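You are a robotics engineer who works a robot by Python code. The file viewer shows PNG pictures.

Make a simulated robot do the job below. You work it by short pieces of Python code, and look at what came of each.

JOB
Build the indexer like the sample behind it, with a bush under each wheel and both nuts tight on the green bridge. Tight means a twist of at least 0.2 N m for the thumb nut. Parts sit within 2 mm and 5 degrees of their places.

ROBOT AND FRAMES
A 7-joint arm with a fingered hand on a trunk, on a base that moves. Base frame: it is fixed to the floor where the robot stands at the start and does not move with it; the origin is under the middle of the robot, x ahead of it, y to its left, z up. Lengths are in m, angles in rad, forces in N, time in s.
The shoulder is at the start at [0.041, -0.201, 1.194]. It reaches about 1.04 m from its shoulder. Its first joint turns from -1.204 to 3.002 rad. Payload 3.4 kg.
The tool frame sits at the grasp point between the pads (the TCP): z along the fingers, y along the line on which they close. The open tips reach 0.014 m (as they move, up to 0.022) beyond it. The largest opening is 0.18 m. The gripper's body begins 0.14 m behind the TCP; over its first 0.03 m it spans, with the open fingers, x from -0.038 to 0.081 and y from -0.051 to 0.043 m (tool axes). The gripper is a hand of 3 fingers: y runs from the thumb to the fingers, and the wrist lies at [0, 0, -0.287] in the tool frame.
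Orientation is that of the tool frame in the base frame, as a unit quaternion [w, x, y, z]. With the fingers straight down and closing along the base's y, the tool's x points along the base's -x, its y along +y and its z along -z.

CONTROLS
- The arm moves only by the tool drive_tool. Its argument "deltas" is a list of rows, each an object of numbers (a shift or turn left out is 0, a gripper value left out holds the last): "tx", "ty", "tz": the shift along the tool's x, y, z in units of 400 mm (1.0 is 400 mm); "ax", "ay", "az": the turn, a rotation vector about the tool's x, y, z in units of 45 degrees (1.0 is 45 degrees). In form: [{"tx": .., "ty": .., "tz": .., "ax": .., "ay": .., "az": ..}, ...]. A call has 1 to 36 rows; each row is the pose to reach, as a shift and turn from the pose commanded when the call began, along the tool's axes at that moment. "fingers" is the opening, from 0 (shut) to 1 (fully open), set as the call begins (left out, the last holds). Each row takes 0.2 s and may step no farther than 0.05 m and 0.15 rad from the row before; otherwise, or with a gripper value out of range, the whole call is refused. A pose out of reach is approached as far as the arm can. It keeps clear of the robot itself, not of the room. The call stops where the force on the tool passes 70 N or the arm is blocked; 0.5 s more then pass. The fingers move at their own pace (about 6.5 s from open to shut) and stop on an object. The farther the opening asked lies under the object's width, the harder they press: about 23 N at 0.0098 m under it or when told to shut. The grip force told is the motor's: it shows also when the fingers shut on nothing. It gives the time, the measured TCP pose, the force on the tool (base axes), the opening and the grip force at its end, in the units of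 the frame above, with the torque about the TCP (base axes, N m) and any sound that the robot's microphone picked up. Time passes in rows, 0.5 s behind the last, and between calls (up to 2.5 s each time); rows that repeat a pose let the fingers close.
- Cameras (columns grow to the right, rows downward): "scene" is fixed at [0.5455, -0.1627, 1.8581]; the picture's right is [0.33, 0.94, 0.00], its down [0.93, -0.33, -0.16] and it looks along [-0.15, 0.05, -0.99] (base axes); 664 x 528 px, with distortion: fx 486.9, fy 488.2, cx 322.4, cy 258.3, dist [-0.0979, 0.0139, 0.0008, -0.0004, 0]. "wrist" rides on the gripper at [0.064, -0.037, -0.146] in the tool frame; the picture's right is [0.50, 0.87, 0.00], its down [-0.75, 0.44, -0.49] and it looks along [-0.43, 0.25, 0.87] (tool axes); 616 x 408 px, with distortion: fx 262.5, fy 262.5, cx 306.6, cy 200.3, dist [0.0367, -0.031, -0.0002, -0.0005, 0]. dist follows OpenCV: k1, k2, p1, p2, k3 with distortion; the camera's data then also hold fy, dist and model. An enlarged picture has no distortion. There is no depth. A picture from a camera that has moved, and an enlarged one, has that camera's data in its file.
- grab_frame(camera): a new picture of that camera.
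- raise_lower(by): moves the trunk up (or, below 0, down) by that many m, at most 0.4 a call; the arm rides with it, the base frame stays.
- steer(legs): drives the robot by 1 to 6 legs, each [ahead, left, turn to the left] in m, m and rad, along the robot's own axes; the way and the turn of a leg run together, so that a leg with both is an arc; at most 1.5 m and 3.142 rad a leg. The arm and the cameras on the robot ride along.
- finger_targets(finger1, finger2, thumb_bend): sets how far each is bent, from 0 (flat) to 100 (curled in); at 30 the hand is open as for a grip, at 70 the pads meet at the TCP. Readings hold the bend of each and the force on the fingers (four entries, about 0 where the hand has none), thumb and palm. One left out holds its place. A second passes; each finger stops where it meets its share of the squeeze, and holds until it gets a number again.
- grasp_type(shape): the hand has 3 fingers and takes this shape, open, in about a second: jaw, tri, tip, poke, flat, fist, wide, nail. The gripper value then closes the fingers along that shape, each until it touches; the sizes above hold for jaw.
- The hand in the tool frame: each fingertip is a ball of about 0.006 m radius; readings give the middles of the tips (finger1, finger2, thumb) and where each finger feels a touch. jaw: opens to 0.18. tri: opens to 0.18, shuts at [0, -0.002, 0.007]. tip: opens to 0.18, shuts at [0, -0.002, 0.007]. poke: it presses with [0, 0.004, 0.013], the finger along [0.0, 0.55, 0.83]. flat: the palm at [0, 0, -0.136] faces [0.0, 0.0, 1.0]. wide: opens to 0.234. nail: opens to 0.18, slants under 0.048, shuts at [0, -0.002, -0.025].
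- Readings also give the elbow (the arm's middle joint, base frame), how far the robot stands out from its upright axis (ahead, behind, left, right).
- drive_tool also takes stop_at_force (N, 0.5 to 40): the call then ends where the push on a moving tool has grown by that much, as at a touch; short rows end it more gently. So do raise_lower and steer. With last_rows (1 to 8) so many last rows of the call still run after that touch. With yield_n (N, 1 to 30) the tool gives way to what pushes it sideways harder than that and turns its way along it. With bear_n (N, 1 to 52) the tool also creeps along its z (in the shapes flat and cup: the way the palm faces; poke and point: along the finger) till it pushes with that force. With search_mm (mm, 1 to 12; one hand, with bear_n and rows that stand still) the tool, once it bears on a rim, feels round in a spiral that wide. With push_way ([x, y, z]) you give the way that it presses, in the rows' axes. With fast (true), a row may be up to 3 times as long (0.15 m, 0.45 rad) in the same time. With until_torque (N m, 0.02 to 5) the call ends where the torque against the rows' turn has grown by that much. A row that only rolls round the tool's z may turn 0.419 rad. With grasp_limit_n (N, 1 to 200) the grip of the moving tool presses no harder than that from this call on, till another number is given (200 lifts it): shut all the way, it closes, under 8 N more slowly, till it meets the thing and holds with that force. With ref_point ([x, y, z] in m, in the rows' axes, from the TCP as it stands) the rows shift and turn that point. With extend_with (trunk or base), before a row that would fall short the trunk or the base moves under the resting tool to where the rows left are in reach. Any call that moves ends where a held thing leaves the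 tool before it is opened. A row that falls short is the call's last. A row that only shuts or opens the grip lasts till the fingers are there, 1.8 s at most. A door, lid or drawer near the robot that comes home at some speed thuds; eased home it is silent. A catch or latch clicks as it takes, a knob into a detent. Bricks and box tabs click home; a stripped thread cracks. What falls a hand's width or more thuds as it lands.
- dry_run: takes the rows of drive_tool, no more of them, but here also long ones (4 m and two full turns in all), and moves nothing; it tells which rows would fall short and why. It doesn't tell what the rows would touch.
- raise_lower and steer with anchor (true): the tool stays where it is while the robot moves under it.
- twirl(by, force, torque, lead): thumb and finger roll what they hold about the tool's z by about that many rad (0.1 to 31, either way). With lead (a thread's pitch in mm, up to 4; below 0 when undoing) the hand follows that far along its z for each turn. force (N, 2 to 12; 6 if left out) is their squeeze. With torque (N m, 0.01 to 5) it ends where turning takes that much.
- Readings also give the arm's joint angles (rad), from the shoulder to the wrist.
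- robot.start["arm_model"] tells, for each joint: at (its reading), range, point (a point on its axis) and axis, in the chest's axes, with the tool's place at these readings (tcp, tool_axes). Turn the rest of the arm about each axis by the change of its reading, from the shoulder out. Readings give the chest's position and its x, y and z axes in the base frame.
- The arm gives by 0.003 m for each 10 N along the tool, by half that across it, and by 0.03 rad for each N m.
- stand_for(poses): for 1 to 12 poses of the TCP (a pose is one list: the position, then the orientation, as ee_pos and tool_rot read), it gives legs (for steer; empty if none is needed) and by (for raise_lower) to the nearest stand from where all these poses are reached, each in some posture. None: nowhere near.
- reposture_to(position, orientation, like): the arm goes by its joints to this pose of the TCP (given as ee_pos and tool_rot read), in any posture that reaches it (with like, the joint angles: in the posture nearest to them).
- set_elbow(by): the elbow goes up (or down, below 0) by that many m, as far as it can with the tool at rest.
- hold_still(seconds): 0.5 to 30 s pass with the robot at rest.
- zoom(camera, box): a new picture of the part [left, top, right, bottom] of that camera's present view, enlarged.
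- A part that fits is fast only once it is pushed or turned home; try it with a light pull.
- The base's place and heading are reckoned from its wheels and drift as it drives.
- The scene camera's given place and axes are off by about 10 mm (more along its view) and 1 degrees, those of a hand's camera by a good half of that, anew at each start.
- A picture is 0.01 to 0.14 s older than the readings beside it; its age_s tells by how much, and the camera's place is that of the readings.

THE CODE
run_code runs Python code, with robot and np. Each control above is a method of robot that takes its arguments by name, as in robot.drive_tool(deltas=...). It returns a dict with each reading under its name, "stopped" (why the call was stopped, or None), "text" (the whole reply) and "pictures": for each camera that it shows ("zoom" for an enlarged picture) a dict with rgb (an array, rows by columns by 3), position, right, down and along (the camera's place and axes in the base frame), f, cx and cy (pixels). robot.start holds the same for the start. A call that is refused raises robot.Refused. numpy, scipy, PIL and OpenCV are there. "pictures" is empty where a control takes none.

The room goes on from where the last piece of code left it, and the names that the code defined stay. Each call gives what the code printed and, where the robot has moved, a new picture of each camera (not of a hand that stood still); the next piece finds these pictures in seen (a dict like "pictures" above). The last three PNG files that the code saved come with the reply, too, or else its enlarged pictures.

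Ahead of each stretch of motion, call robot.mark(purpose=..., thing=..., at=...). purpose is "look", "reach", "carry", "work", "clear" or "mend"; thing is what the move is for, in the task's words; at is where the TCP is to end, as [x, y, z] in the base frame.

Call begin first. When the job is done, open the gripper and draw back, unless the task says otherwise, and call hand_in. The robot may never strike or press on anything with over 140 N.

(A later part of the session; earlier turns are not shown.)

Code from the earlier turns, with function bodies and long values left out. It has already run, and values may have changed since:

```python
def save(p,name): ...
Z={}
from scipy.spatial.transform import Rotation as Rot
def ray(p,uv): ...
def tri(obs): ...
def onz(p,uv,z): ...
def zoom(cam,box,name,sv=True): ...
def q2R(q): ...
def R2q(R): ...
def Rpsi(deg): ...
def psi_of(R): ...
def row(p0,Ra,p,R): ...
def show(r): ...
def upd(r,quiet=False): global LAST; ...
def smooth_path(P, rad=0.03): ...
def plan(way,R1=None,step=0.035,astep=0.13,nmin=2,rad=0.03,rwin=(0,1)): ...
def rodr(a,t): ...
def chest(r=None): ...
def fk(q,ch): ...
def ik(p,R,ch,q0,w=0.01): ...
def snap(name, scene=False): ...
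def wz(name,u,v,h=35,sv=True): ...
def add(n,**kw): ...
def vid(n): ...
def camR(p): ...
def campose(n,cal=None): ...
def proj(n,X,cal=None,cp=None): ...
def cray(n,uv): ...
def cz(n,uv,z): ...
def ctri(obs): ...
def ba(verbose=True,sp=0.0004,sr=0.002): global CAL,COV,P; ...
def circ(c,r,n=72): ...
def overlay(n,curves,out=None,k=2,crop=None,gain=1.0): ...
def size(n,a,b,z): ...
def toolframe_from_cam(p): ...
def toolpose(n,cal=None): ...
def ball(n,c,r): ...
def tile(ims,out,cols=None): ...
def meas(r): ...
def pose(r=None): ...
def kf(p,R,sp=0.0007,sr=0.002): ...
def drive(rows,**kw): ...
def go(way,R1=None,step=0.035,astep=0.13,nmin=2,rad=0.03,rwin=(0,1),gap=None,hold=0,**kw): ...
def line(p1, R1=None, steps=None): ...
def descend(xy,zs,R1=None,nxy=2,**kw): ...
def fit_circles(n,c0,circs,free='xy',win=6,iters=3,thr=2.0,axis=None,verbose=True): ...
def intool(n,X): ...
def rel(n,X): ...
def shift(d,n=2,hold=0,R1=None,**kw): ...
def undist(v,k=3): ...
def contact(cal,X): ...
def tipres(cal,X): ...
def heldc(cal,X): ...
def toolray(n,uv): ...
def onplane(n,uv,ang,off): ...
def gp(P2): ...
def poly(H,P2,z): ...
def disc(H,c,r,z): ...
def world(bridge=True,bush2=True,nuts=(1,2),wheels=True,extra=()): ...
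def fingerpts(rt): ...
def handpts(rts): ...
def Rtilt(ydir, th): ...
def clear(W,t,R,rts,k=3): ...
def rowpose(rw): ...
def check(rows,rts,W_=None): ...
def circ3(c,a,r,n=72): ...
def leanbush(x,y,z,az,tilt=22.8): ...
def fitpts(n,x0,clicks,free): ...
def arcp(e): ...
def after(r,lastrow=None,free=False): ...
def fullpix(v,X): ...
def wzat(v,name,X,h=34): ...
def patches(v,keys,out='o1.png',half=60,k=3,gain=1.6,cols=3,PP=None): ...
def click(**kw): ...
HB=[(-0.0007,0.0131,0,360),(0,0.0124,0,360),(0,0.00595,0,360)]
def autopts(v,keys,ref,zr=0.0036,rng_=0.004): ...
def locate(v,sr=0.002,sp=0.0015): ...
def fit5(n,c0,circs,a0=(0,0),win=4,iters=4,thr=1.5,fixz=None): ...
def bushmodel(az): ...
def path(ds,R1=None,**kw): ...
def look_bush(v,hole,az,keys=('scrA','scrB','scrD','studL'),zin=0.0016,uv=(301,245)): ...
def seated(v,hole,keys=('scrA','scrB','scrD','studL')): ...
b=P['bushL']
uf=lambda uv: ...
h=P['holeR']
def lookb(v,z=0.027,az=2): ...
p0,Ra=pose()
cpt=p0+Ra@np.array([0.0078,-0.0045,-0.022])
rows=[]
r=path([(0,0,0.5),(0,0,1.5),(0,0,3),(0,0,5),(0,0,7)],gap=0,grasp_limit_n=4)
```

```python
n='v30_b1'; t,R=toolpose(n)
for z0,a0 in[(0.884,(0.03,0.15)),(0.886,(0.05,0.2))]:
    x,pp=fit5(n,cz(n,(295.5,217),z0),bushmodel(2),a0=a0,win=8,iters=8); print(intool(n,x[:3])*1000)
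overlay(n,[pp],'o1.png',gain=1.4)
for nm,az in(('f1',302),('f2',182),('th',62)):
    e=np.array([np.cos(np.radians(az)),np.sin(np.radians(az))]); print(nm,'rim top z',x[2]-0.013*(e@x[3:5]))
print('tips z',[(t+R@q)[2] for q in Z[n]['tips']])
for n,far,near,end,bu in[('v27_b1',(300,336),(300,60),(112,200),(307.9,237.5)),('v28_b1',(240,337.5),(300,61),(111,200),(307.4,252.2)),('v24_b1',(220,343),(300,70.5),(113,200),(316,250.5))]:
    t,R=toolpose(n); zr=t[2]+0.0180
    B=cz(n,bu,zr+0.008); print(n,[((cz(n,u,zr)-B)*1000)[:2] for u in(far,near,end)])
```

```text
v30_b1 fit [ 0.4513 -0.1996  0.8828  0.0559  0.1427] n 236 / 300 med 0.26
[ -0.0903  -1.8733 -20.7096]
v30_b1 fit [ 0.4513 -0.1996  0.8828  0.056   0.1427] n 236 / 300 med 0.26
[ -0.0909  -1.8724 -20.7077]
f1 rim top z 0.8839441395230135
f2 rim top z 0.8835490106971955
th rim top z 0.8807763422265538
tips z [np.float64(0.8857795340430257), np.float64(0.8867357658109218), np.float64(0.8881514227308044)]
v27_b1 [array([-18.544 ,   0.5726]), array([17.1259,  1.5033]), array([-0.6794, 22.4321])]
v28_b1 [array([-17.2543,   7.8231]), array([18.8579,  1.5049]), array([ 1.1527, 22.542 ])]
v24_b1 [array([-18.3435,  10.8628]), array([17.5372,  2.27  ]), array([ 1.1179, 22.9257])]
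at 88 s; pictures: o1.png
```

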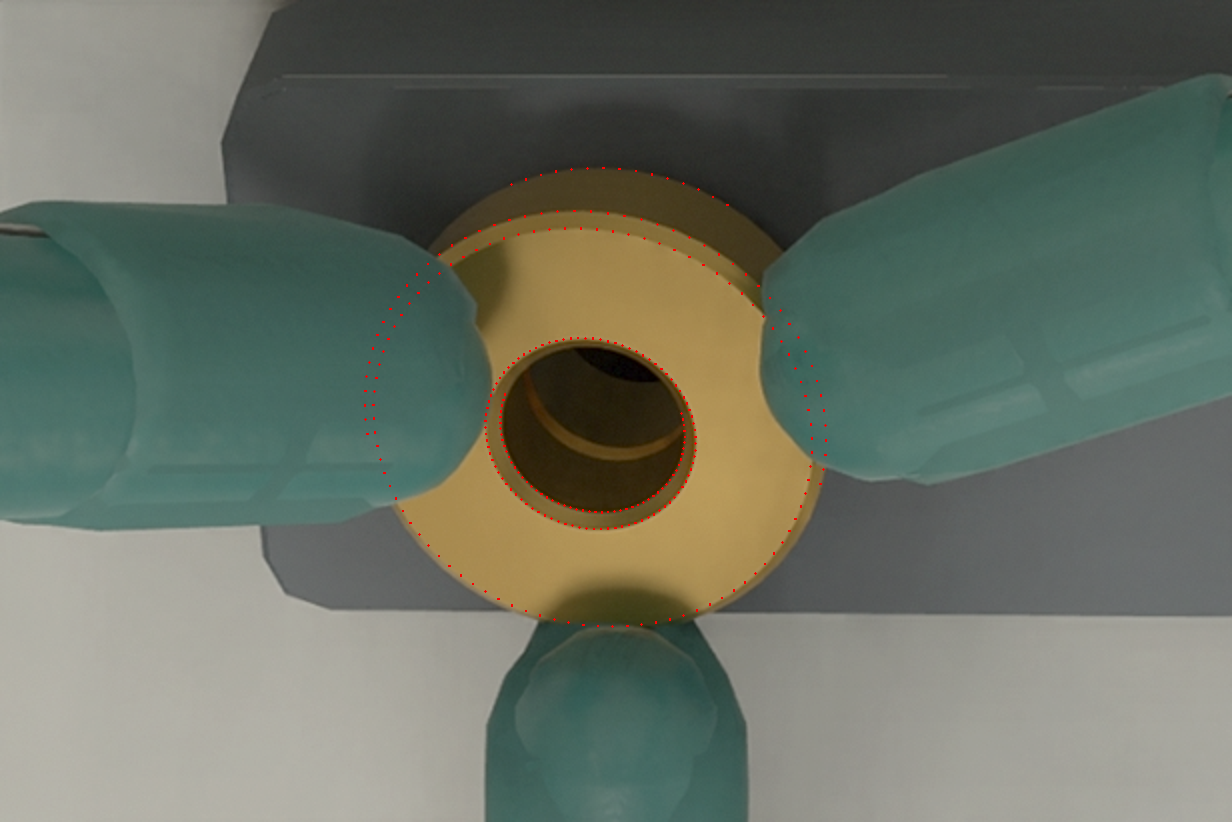

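```python
robot.mark(purpose='mend',thing='second bush',at=[b[0],b[1],0.856])
RT=Rtilt(242,1.5); p0,Ra=pose()
g=p0+np.array([-0.0002,-0.0002,-0.0058])
rows=[row(p0,Ra,p0,Ra)]*3+line(g,RT,[0.15,0.5,0.85,1])
r=drive(rows,fingers=0.029/0.18)
print(r['fingertips'],r.get('touch'))
x=lookb('v31',0.0255)
```

```text
t 90.2 pos [ 0.4498 -0.1996  0.8572] psi 151.76 zaxis [ 0.0107  0.0262 -0.9996] F [-0.2, 0.1, -0.1] T [-0.03, 0.03, 0.01] gap 0.0282 grip 0.1 ff [0.1, 0.0, 0.0, 0.0, 0.0, 0.0] stopped None
   extra {"joints allow a turn about the tool's z of": [3.142, -2.618]}
   EST [ 0.4501 -0.2006  0.8572] psi 151.96 [ 0.0121  0.0236 -0.9996]
[[0.0182, 0.0101, -0.0255], [-0.0177, 0.0095, -0.0239], [-0.0004, -0.0206, -0.025]] None
v31_b1 fit [ 0.4506 -0.202   0.8813 -0.0064 -0.0004] n 284 / 300 med 0.25
in tool [  0.7905  -0.7511 -24.9739] px [[307.558  235.4743]]
at 90 s; pictures: scene, wrist, o1.png
```

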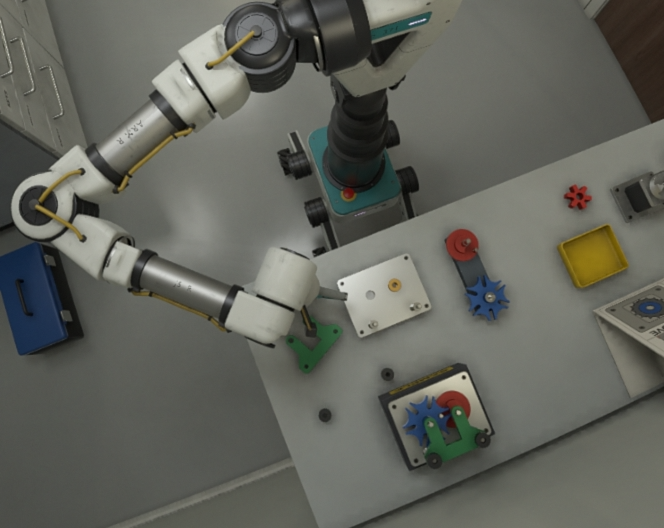

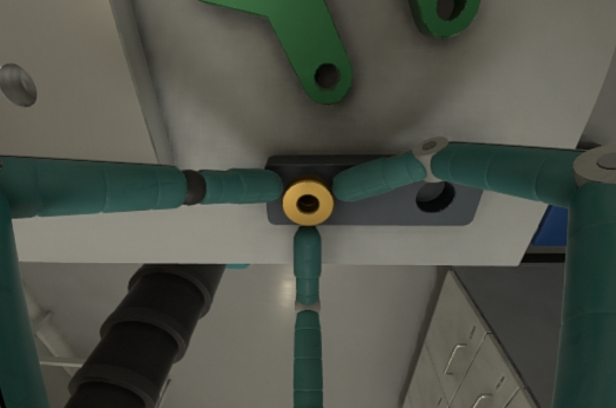

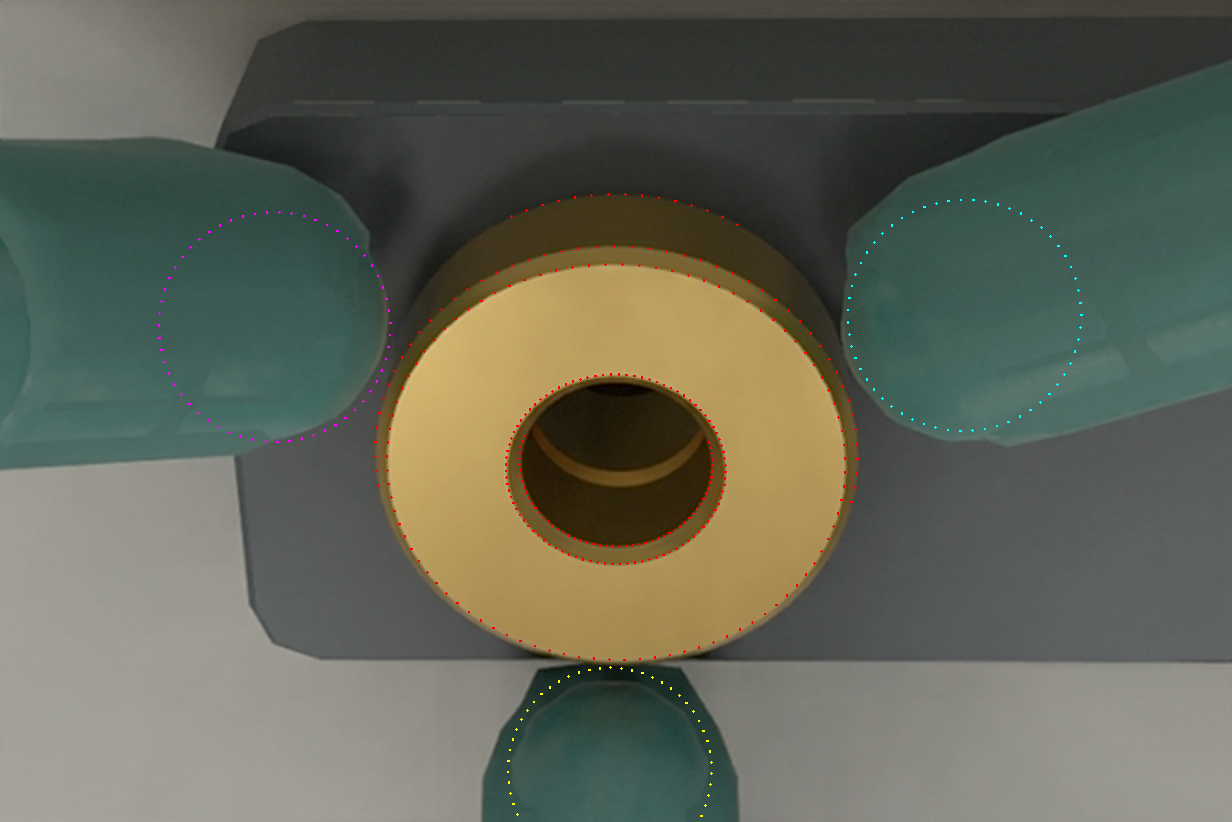

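```python
r=path([(0.4,0,-1.0),(0.4,0,-2.0),(0.4,0,-2.6),(0.4,0,-2.6),(0.4,0,-2.6)])
print(r['fingertips'],r.get('touch'))
x=lookb('v32',0.0265)
```

```text
t 91.8 pos [ 0.4495 -0.1986  0.8573] psi 151.76 zaxis [ 0.0107  0.0262 -0.9996] F [0.2, 0.1, 1.0] T [0.03, 0.01, 0.0] gap 0.0293 grip 0.1 ff [0.3, 0.1, 0.1, 0.1, 0.3, 0.1] stopped None
   extra {'mean force': [-0.14, -0.19, 1.25], 'touch': [[0.0154, 0.0114, -0.0175], None, [0.0012, -0.0208, -0.0164]], "joints allow a turn about the tool's z of": [3.142, -2.618]}
   EST [ 0.4494 -0.1997  0.8562] psi 151.91 [ 0.0119  0.0242 -0.9996]
[[0.0182, 0.0101, -0.0255], [-0.0182, 0.0113, -0.0248], [-0.0004, -0.0206, -0.025]] [[0.0154, 0.0114, -0.0175], None, [0.0012, -0.0208, -0.0164]]
v32_b1 fit [ 0.4501 -0.2013  0.8819 -0.005   0.0011] n 286 / 300 med 0.25
in tool [  0.8206  -0.7211 -26.933 ] px [[308.0529 244.7823]]
at 92 s; pictures: scene, wrist, o1.png
```

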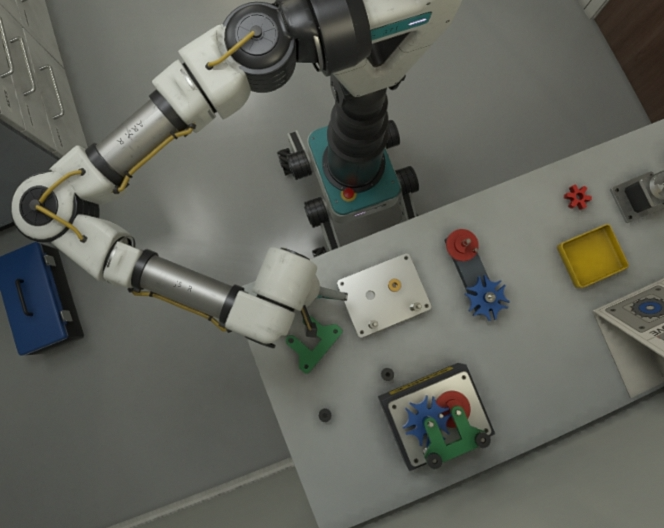

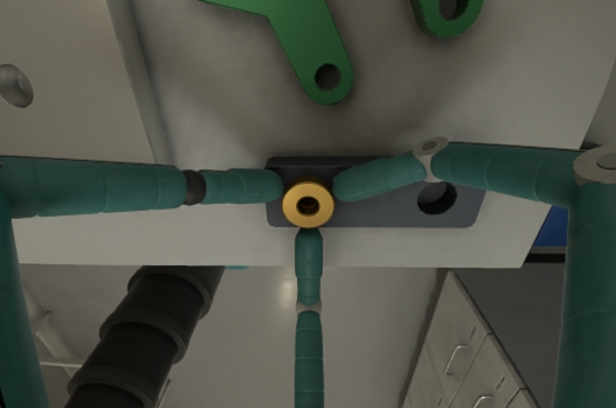

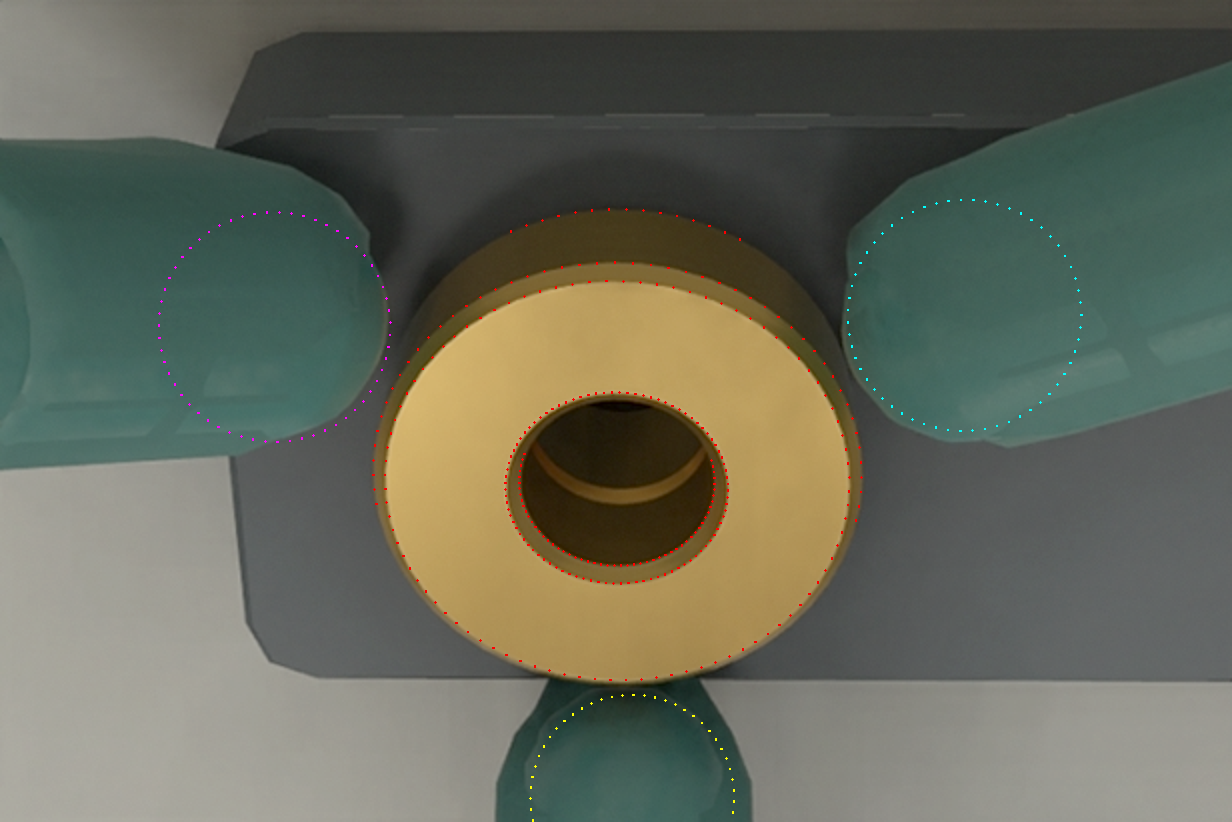

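```python
r=path([(0.3,0,1.6),(0.3,0,1.6),(0.3,0,1.6),(0.3,0,0.6),(0.3,0,-0.4),(0.3,0,-0.4),(0.3,0,-0.4)],gap=0.025)
print(r['fingertips'],r.get('touch'))
x=lookb('v33',0.027)
```

```text
t 93.4 pos [ 0.4499 -0.1991  0.8573] psi 151.76 zaxis [ 0.0088  0.0267 -0.9996] F [0.7, 0.1, 1.5] T [0.04, -0.02, 0.03] gap 0.0246 grip 0.5 ff [0.5, 0.5, 0.0, 0.1, 1.4, 0.0] stopped None
   extra {'mean force': [0.47, 0.46, 1.08], 'touch': [[0.0113, 0.0059, -0.0249], [-0.0109, 0.0055, -0.0256], [-0.0002, -0.0156, -0.0221]], "joints allow a turn about the tool's z of": [3.142, -2.618]}
   EST [ 0.4498 -0.1996  0.8562] psi 151.89 [ 0.0116  0.0245 -0.9996]
[[0.0161, 0.0085, -0.0257], [-0.0159, 0.0095, -0.0242], [-0.0004, -0.0186, -0.0252]] [[0.0113, 0.0059, -0.0249], [-0.0109, 0.0055, -0.0256], [-0.0002, -0.0156, -0.0221]]
v33_b1 fit [ 0.4499 -0.1999  0.8827 -0.0034  0.0016] n 276 / 300 med 0.29
in tool [  0.1098  -0.9557 -26.9783] px [[302.8468 249.0018]]
at 93 s; pictures: scene, wrist, o1.png
```

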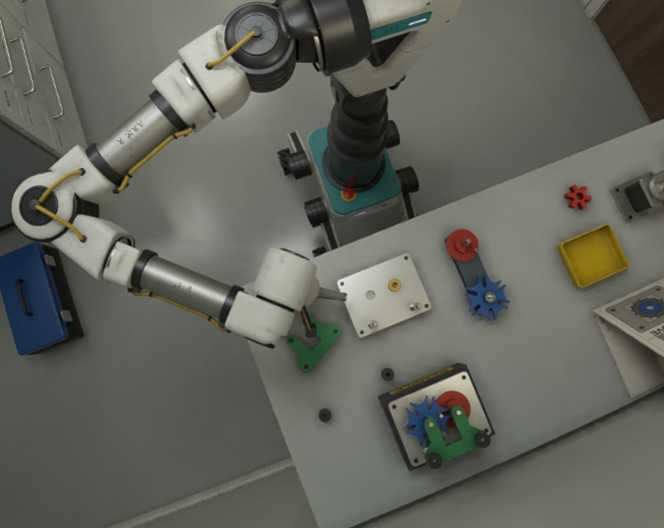

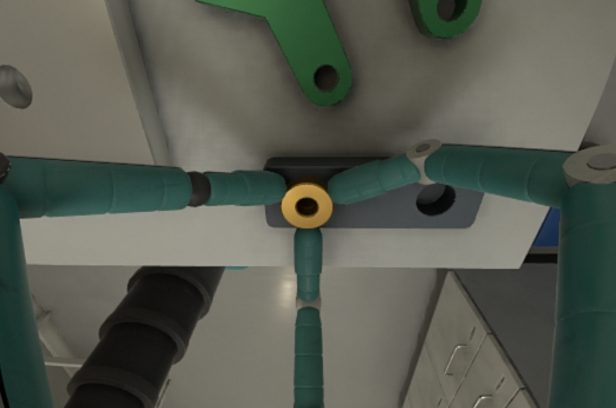

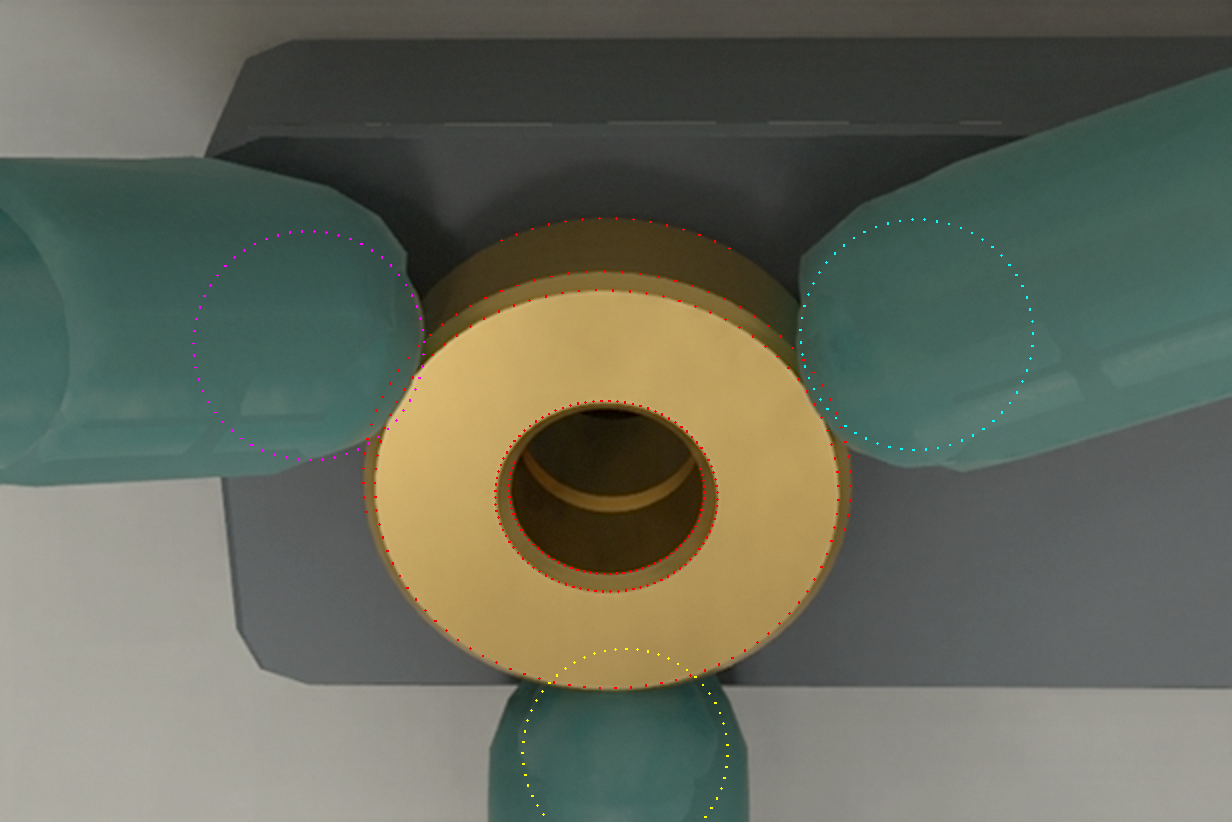

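```python
r=path([(0,0,0)]*5,gap=0,grasp_limit_n=5)
print(r['fingertips'],r.get('touch'))
x=lookb('v34',0.027)
```

```text
t 94.6 pos [ 0.4501 -0.2003  0.8552] psi 151.76 zaxis [ 0.0107  0.0262 -0.9996] F [0.6, -0.3, -0.2] T [0.0, 0.01, 0.0] gap 0.0245 grip 3.6 ff [2.6, 2.6, 0.0, 0.1, 2.5, 0.1] stopped None
   extra {'mean force': [0.27, 0.13, 0.29], 'touch': [[0.0111, 0.0061, -0.0243], [-0.0111, 0.0064, -0.0258], [-0.0002, -0.013, -0.0255]], "joints allow a turn about the tool's z of": [3.142, -2.618]}
   EST [ 0.4498 -0.1998  0.8558] psi 151.87 [ 0.0115  0.0247 -0.9996]
[[0.0154, 0.009, -0.0247], [-0.0152, 0.0087, -0.0254], [0.0002, -0.0182, -0.0258]] [[0.0111, 0.0061, -0.0243], [-0.0111, 0.0064, -0.0258], [-0.0002, -0.013, -0.0255]]
v34_b1 fit [ 0.45   -0.2003  0.8827 -0.0048  0.0017] n 257 / 300 med 0.26
in tool [  0.2686  -0.5375 -27.4284] px [[306.995  251.7584]]
at 95 s; pictures: scene, wrist, o1.png
```

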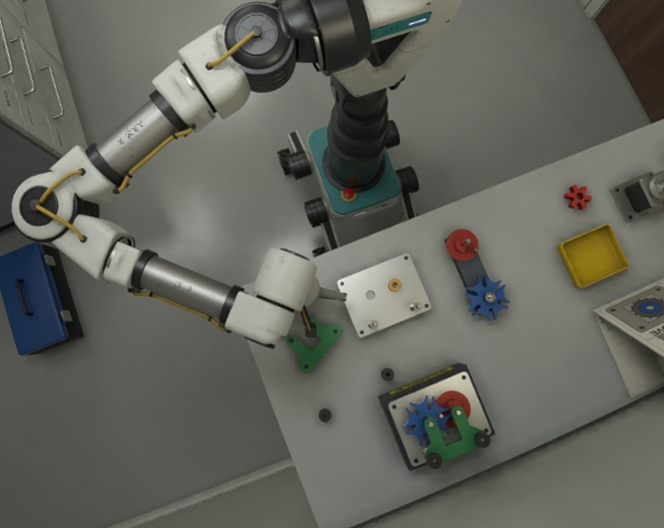

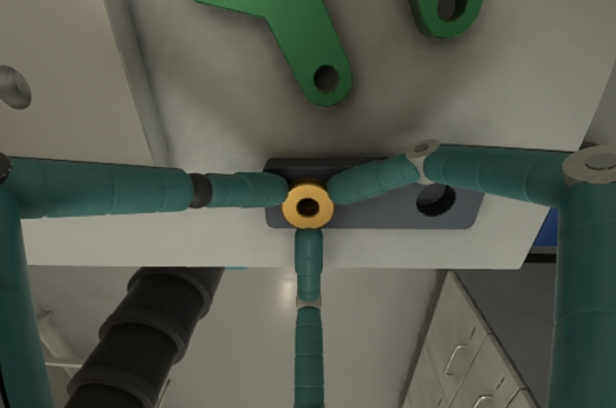

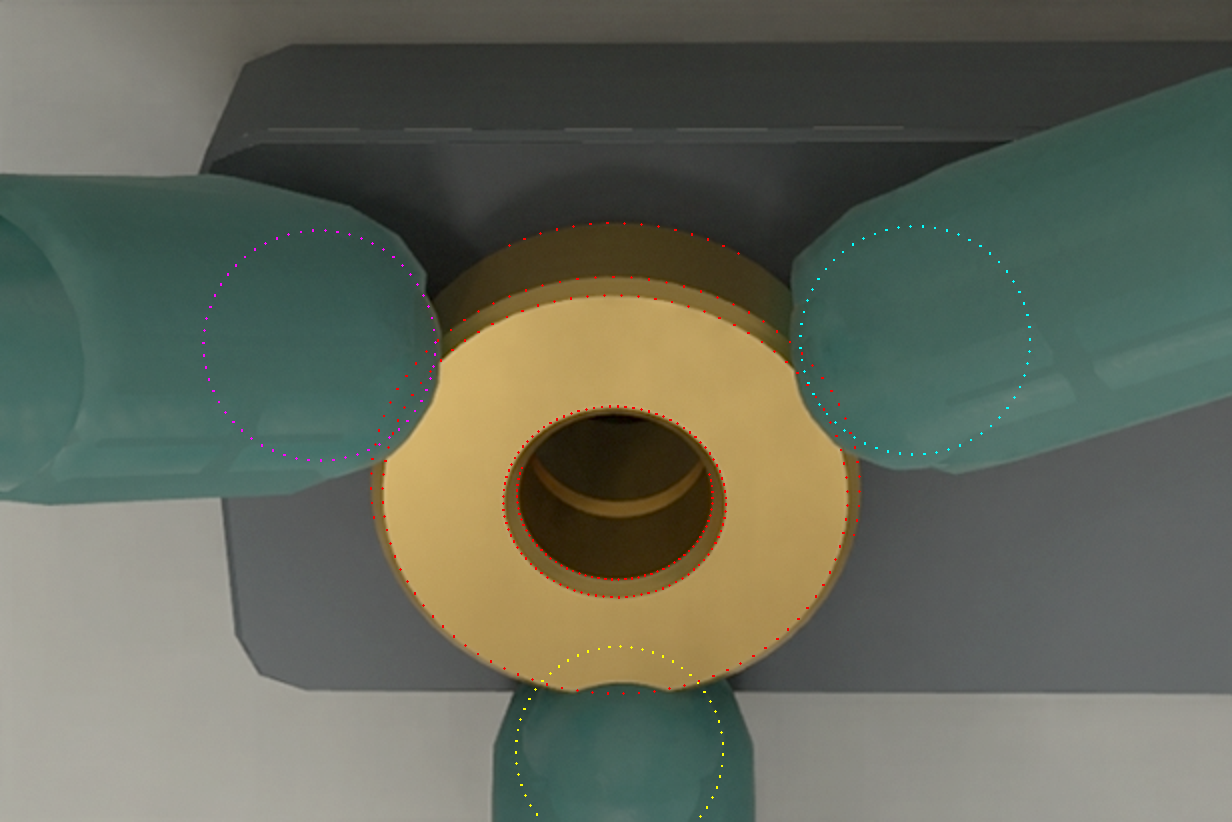

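```python
robot.mark(purpose='carry',thing='second bush',at=[h[0],h[1],0.857])
r=path([(0,0,1.5),(0,0,3.5)])
print(r['fingertips'],r.get('touch'))
x=lookb('v35',0.0265)
```

```text
t 95.4 pos [ 0.4504 -0.1995  0.8585] psi 151.76 zaxis [ 0.0107  0.0262 -0.9996] F [0.2, -0.1, 0.1] T [0.02, 0.02, 0.01] gap 0.0244 grip 3.3 ff [2.5, 2.5, 0.1, 0.1, 2.5, 0.0] stopped None
   extra {'touch': [[0.0107, 0.0067, -0.0255], [-0.0118, 0.007, -0.0248], [0.0006, -0.0126, -0.0251]], "joints allow a turn about the tool's z of": [3.142, -2.618]}
   EST [ 0.4502 -0.1998  0.8588] psi 151.86 [ 0.0116  0.0249 -0.9996]
[[0.0154, 0.009, -0.0247], [-0.0152, 0.0087, -0.0254], [0.0002, -0.0182, -0.0258]] [[0.0107, 0.0067, -0.0255], [-0.0118, 0.007, -0.0248], [0.0006, -0.0126, -0.0251]]
v35_b1 fit [ 0.4513 -0.2005  0.8847 -0.0006 -0.0075] n 261 / 300 med 0.26
in tool [  0.3226  -0.5264 -27.0691] px [[307.3167 249.6673]]
at 95 s; pictures: scene, wrist, o1.png
```

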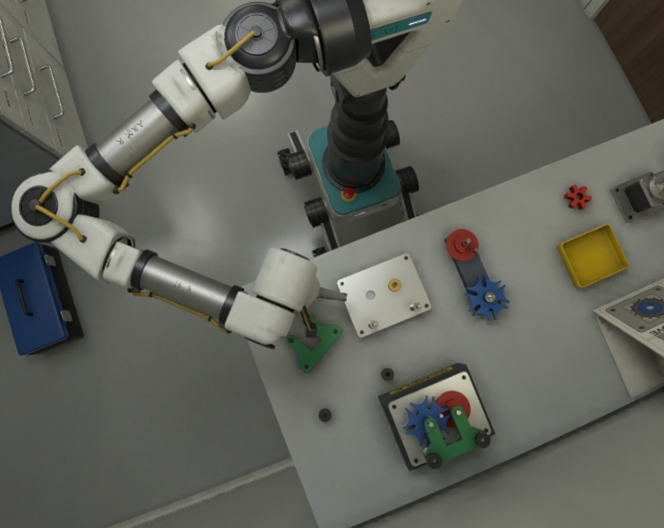

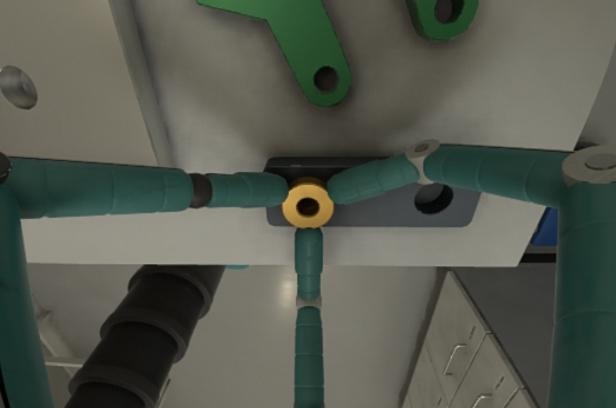

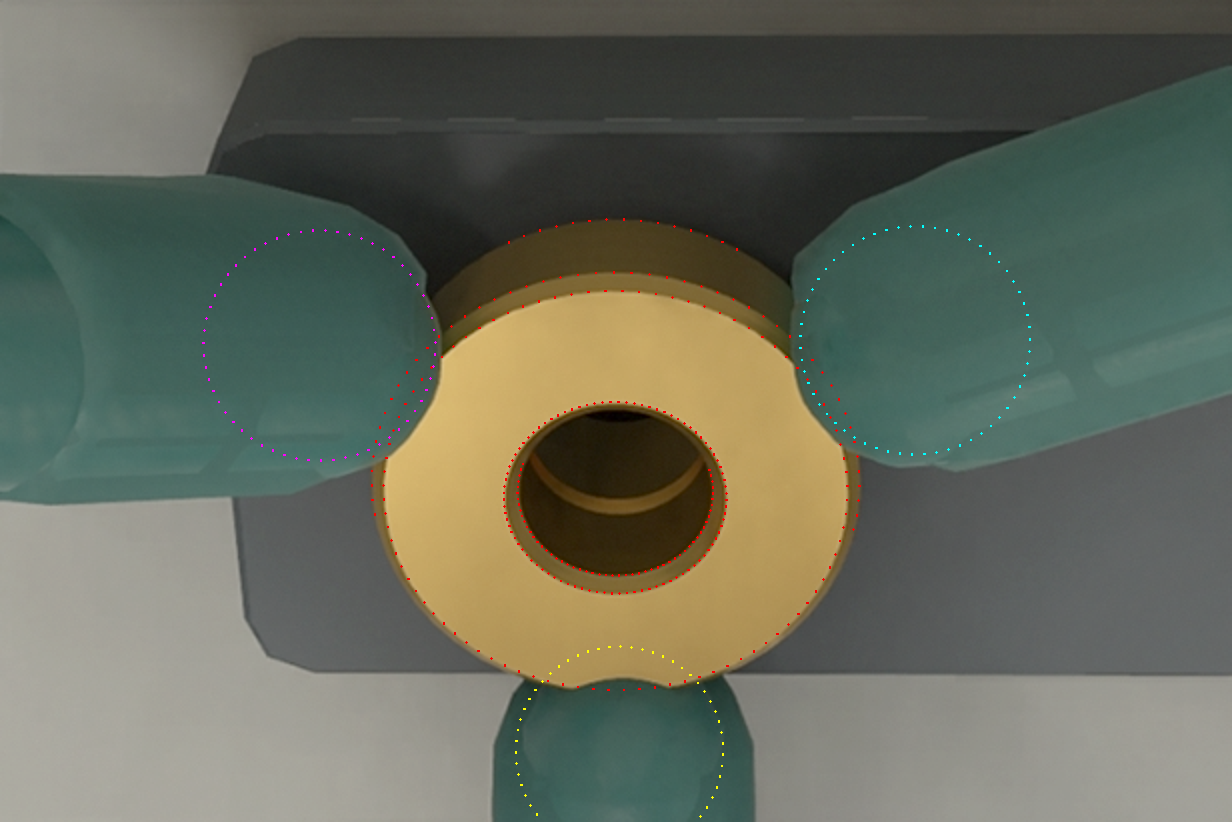

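```python
r=path([(0,0,1.5),(0,0,3.5),(0,0,5.5),(0,0,6.5)])
print(r['fingertips'],r.get('touch'))
x=lookb('v36',0.0265)
```

```text
t 96.6 pos [ 0.4505 -0.1996  0.8662] psi 151.76 zaxis [ 0.0112  0.0281 -0.9995] F [-0.6, -1.5, -0.1] T [0.03, -0.04, 0.01] gap 0.0204 grip 5.6 ff [1.8, 1.5, 0.0, 0.0, 0.0, 0.1] stopped stopped in row 4: the held thing left the tool; the commanded pose is now the measured one
   extra {'touch': [[0.0106, 0.0048, -0.0199], [-0.0112, 0.0022, -0.02], None], "joints allow a turn about the tool's z of": [3.142, -2.618], 'stopped in row 4': 'the held thing left the tool; the commanded pose is now the measured one'}
   EST [ 0.4504 -0.2005  0.865 ] psi 151.83 [ 0.0115  0.0254 -0.9996]
[[0.013, 0.0078, -0.0262], [-0.0134, 0.0078, -0.0258], [0.0001, -0.0149, -0.0252]] [[0.0106, 0.0048, -0.0199], [-0.0112, 0.0022, -0.02], None]
v36_b1 fit [ 0.4509 -0.2038  0.8946 -0.1196  0.1373] n 60 / 300 med 0.53
in tool [  1.5897   0.6678 -30.4337] px [[323.4724 262.3728]]
at 97 s; pictures: scene, wrist, o1.png
```

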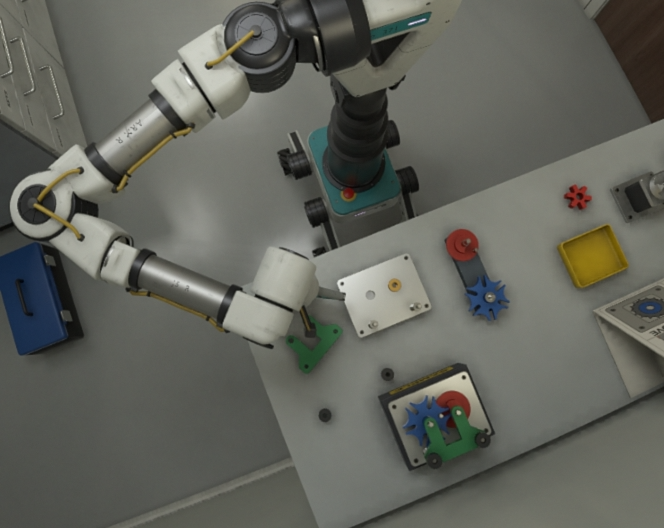

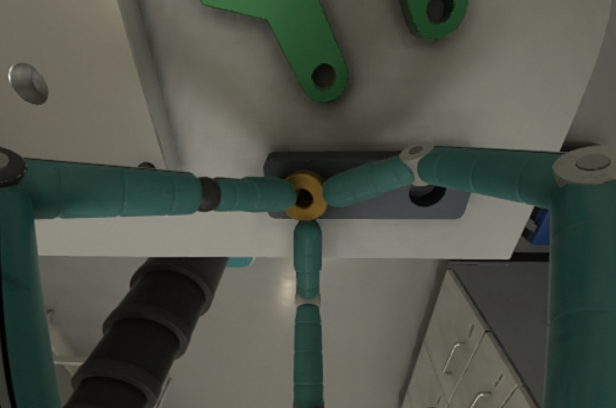

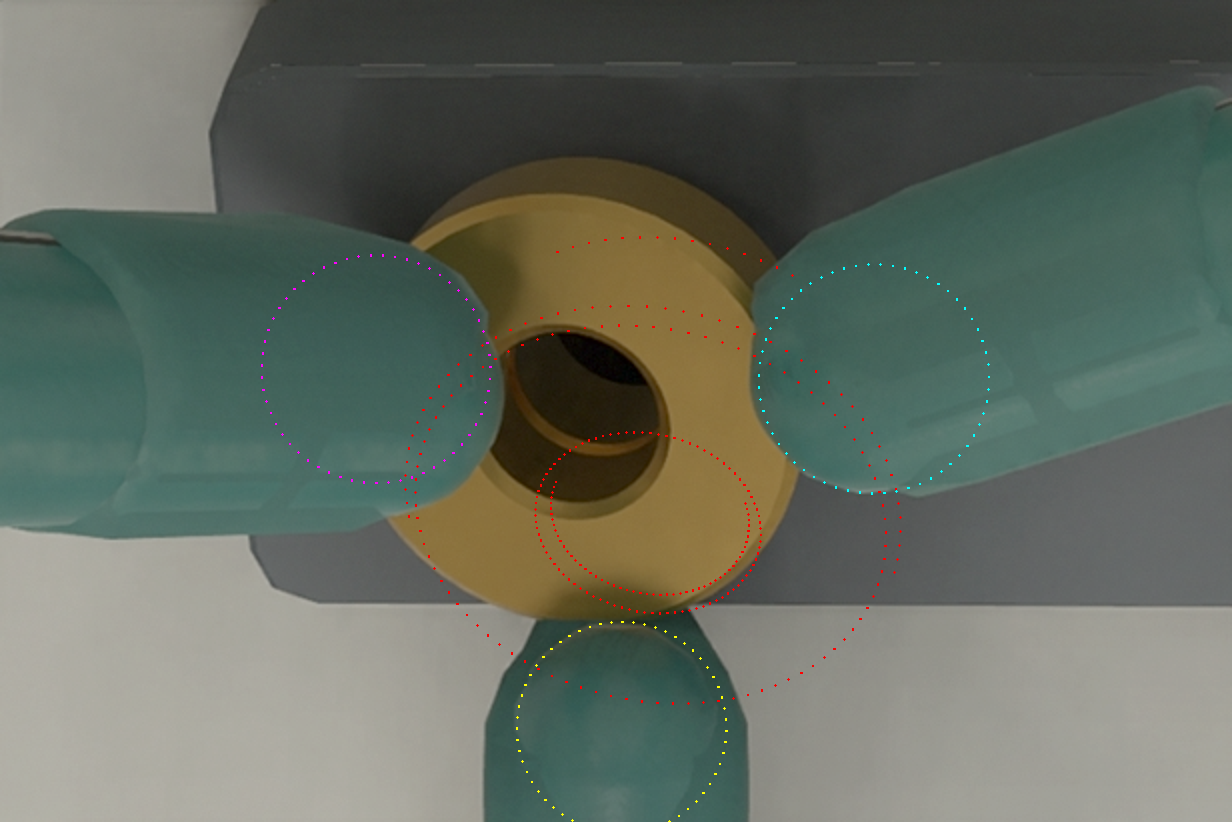

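```python
robot.mark(purpose='mend',thing='second bush',at=[b[0]+0.005,b[1]+0.009,0.856])
p0,Ra=pose(); e62=np.array([np.cos(np.radians(62)),np.sin(np.radians(62)),0])
g=np.array([0.4499,-0.2003,0.8572])+0.0110*e62
rows=[row(p0,Ra,p0,Ra)]*3+[row(p0,Ra,p0+(g-p0)*[u,u,w],RT) for u,w in((0.2,0),(0.55,0),(0.85,0.1),(1,0.4),(1,0.75),(1,1))]
r=drive(rows,fingers=0.037/0.18)
print(r['fingertips'],r.get('touch'))
def lookb(v,z=0.027,az=2,y=0.0105):
    snap(v); n=v+'_b1'; wz(n,322,204,45,False)
    t,R=toolpose(n); c=fit_circles(n,t+R@[0,y,-z],HB[1:],'xy',win=20,iters=7,verbose=False); x,pp=fit5(n,c,bushmodel(az),win=6); print('in tool',intool(n,x[:3])*1000,'px',proj(n,x[:3]))
    overlay(n,[pp]+[ball(n,t+R@q,0.006) for q in Z[n]['tips']],'o1.png',gain=1.4); return x
x=lookb('v37',0.025)
```

```text
t 99.8 pos [ 0.4546 -0.1907  0.8577] psi 151.76 zaxis [ 0.0088  0.0267 -0.9996] F [0.7, 0.2, 0.8] T [-0.02, 0.0, 0.01] gap 0.037 grip 0.0 ff [0.0, 0.1, 0.0, 0.1, 0.1, 0.0] stopped None
   extra {"joints allow a turn about the tool's z of": [3.142, -2.793]}
   EST [ 0.4546 -0.1908  0.857 ] psi 151.96 [ 0.0118  0.0237 -0.9996]
[[0.022, 0.0134, -0.0252], [-0.0217, 0.0133, -0.0249], [-0.0004, -0.0254, -0.0251]] None
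v37_b1 fit [ 0.4492 -0.201   0.8811 -0.0038 -0.0046] n 283 / 300 med 0.26
in tool [  0.487    9.8936 -25.6026] px [[326.7469 254.2443]]
at 100 s; pictures: scene, wrist, o1.png
```

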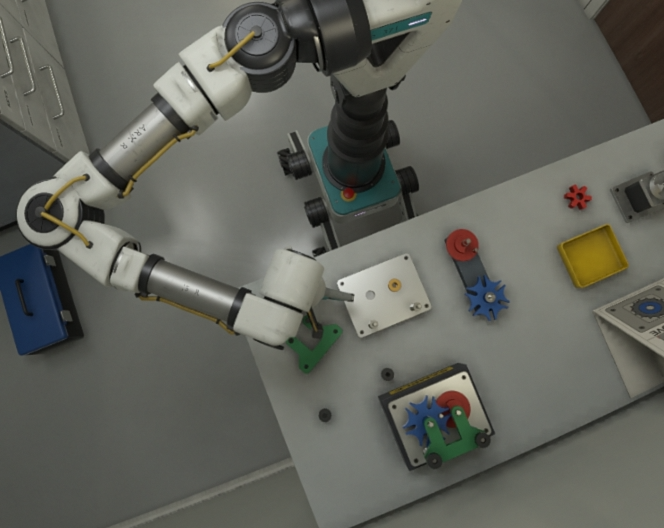

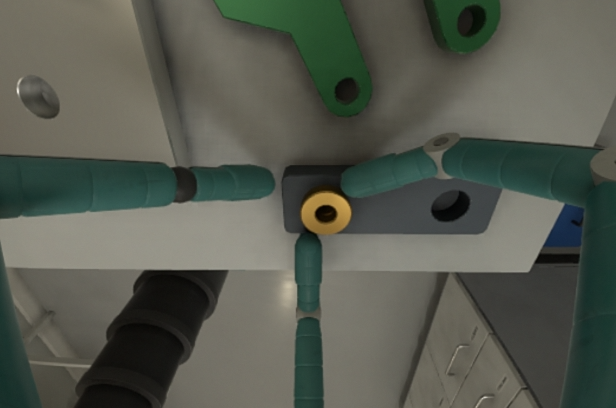

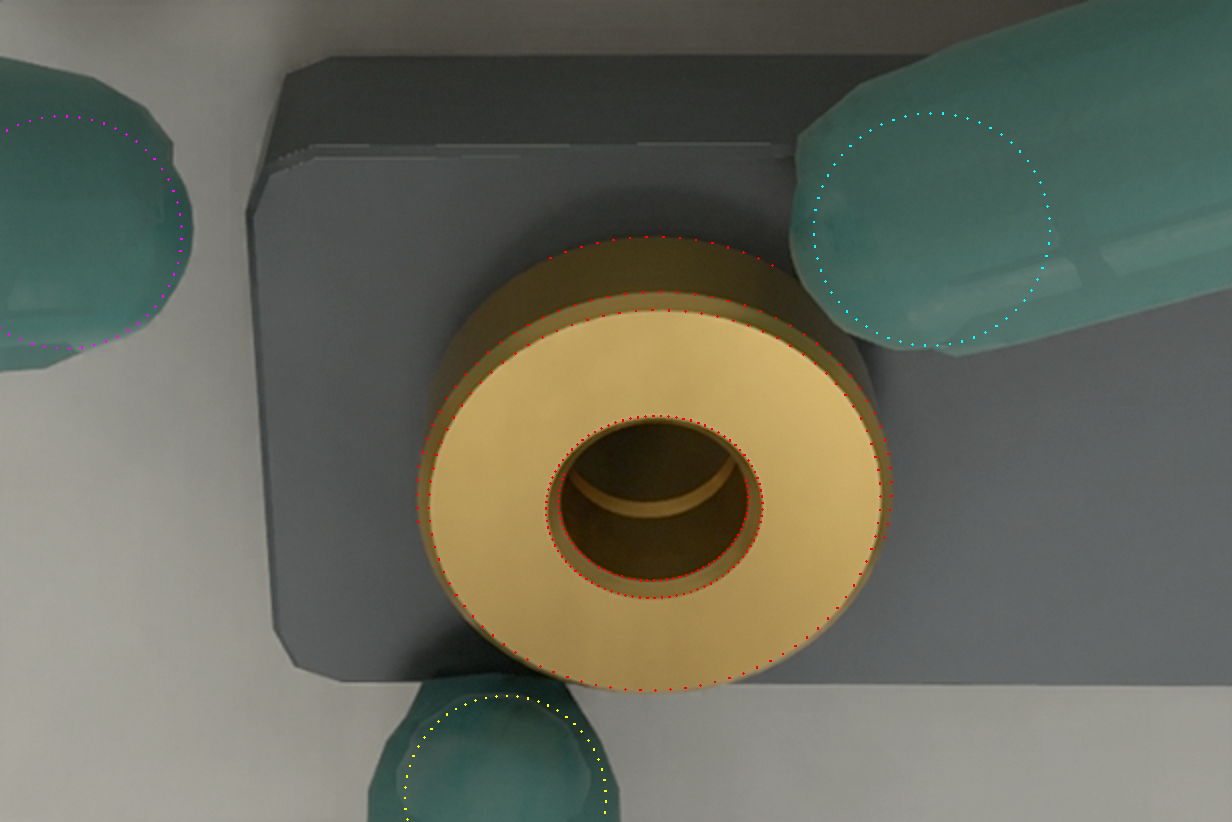

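```python
r=path([(0.3,-0.2,-0.3),(0.4,-0.2,-0.8),(0.4,-0.2,-1.6),(0.4,-0.2,-2.4),(0.4,-0.2,-2.4),(0.4,-0.2,-2.4)],gap=0.031)
print(r['fingertips'],r.get('touch'))
x=lookb('v38',0.027)
if r['finger forces'][0]+r['finger forces'][1]>0.3:
    r=path([(0,0,0)]*5,gap=0.019,grasp_limit_n=8)
    print(r['fingertips'],r.get('touch'))
    x=lookb('v39',0.027)
```

```text
t 101.3 pos [ 0.4564 -0.1907  0.8565] psi 151.76 zaxis [ 0.0088  0.0267 -0.9996] F [-0.2, -1.1, 2.1] T [0.01, 0.03, 0.01] gap 0.0323 grip 0.0 ff [1.1, 1.8, 0.0, 0.1, 0.1, 0.0] stopped None
   extra {'mean force': [-0.78, -0.39, 2.43], 'touch': [[0.0154, 0.0124, -0.0194], [-0.0153, 0.0126, -0.019], None], "joints allow a turn about the tool's z of": [3.142, -2.793]}
   EST [ 0.4551 -0.191   0.855 ] psi 151.93 [ 0.0116  0.0242 -0.9996]
[[0.0189, 0.0112, -0.0252], [-0.0189, 0.0109, -0.0251], [0.0007, -0.0215, -0.0253]] [[0.0154, 0.0124, -0.0194], [-0.0153, 0.0126, -0.019], None]
v38_b1 fit [ 0.449  -0.2006  0.8819 -0.0033 -0.0052] n 284 / 300 med 0.26
in tool [  0.0356   9.6545 -27.5324] px [[323.8547 266.0309]]
t 107.3 pos [ 0.4554 -0.1925  0.8549] psi 151.76 zaxis [ 0.0093  0.0286 -0.9995] F [-1.2, -2.9, 0.9] T [0.05, -0.01, -0.01] gap 0.0243 grip 7.5 ff [6.0, 6.0, 0.1, 0.1, 0.1, 0.0] stopped None
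   extra {'mean force': [-1.16, -1.97, 1.01], 'touch': [[0.0127, 0.0082, -0.0259], [-0.013, 0.008, -0.0262], None], "joints allow a turn about the tool's z of": [3.142, -2.793]}
   EST [ 0.4548 -0.1915  0.8547] psi 151.91 [ 0.0115  0.0246 -0.9996]
[[0.0158, 0.0071, -0.0263], [-0.0171, 0.0077, -0.0257], [-0.0001, -0.0127, -0.0271]] [[0.0127, 0.0082, -0.0259], [-0.013, 0.008, -0.0262], None]
v39_b1 fit [ 0.4494 -0.2     0.8827  0.0286  0.069 ] n 277 / 300 med 0.26
in tool [  0.0178   7.9501 -29.3471] px [[311.3305 268.968 ]]
at 107 s; pictures: scene, wrist, o1.png
```

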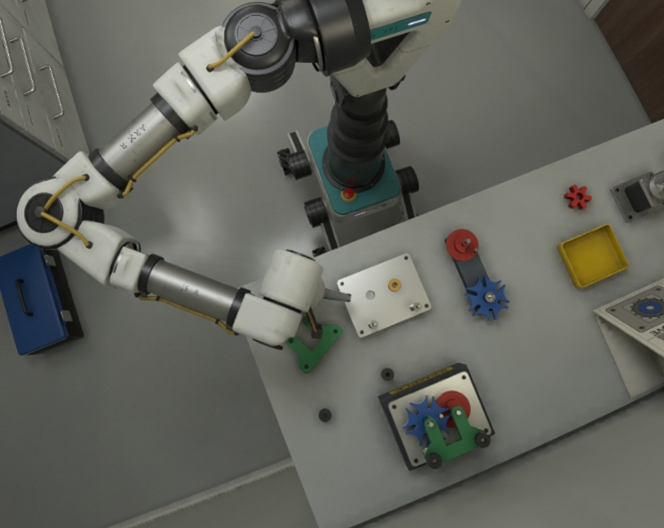

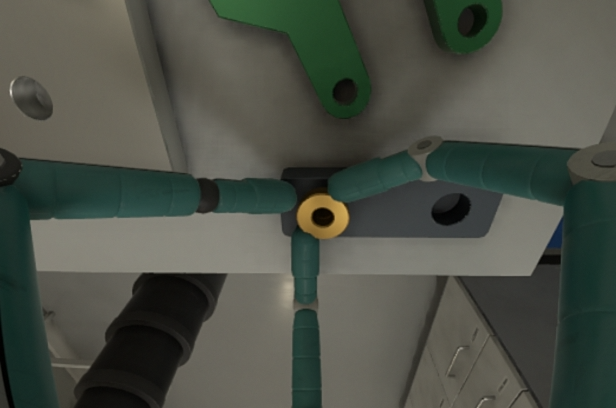

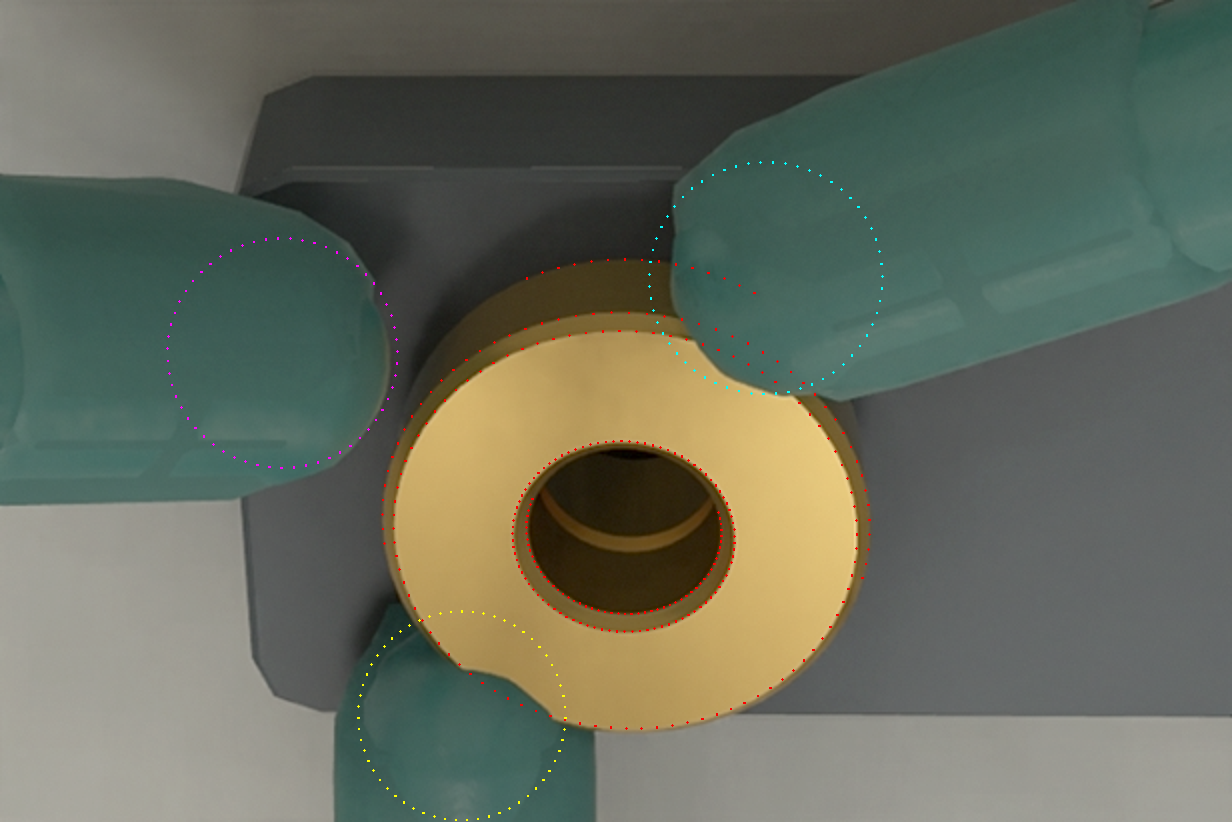

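```python
robot.mark(purpose='carry',thing='second bush',at=[h[0],h[1],0.857])
s_=-2.3*e62
r=path([s_*0.6,s_+[0,0,0.3],s_+[0,0,1.8],s_+[0,0,4]])
print(r['fingertips'],r.get('touch'))
x=lookb('v40',0.029,y=0.008)
```

```text
t 108.5 pos [ 0.4553 -0.1924  0.859 ] psi 151.76 zaxis [ 0.0107  0.0262 -0.9996] F [0.2, -0.3, -1.0] T [0.02, -0.01, 0.02] gap 0.0241 grip 7.9 ff [6.5, 6.5, 0.1, 0.0, 0.0, 0.1] stopped None
   extra {'touch': [[0.0125, 0.007, -0.0248], [-0.0137, 0.0072, -0.0249], None], "joints allow a turn about the tool's z of": [3.142, -2.793]}
   EST [ 0.454  -0.1933  0.8586] psi 151.89 [ 0.0115  0.0249 -0.9996]
[[0.0171, 0.0078, -0.0255], [-0.0176, 0.0072, -0.0258], [-0.0001, -0.0127, -0.0271]] [[0.0125, 0.007, -0.0248], [-0.0137, 0.0072, -0.0249], None]
v40_b1 fit [ 0.4503 -0.1997  0.8867  0.0562  0.12  ] n 275 / 300 med 0.27
in tool [  0.0587   6.1137 -29.1842] px [[296.8065 260.7585]]
at 108 s; pictures: scene, wrist, o1.png
```

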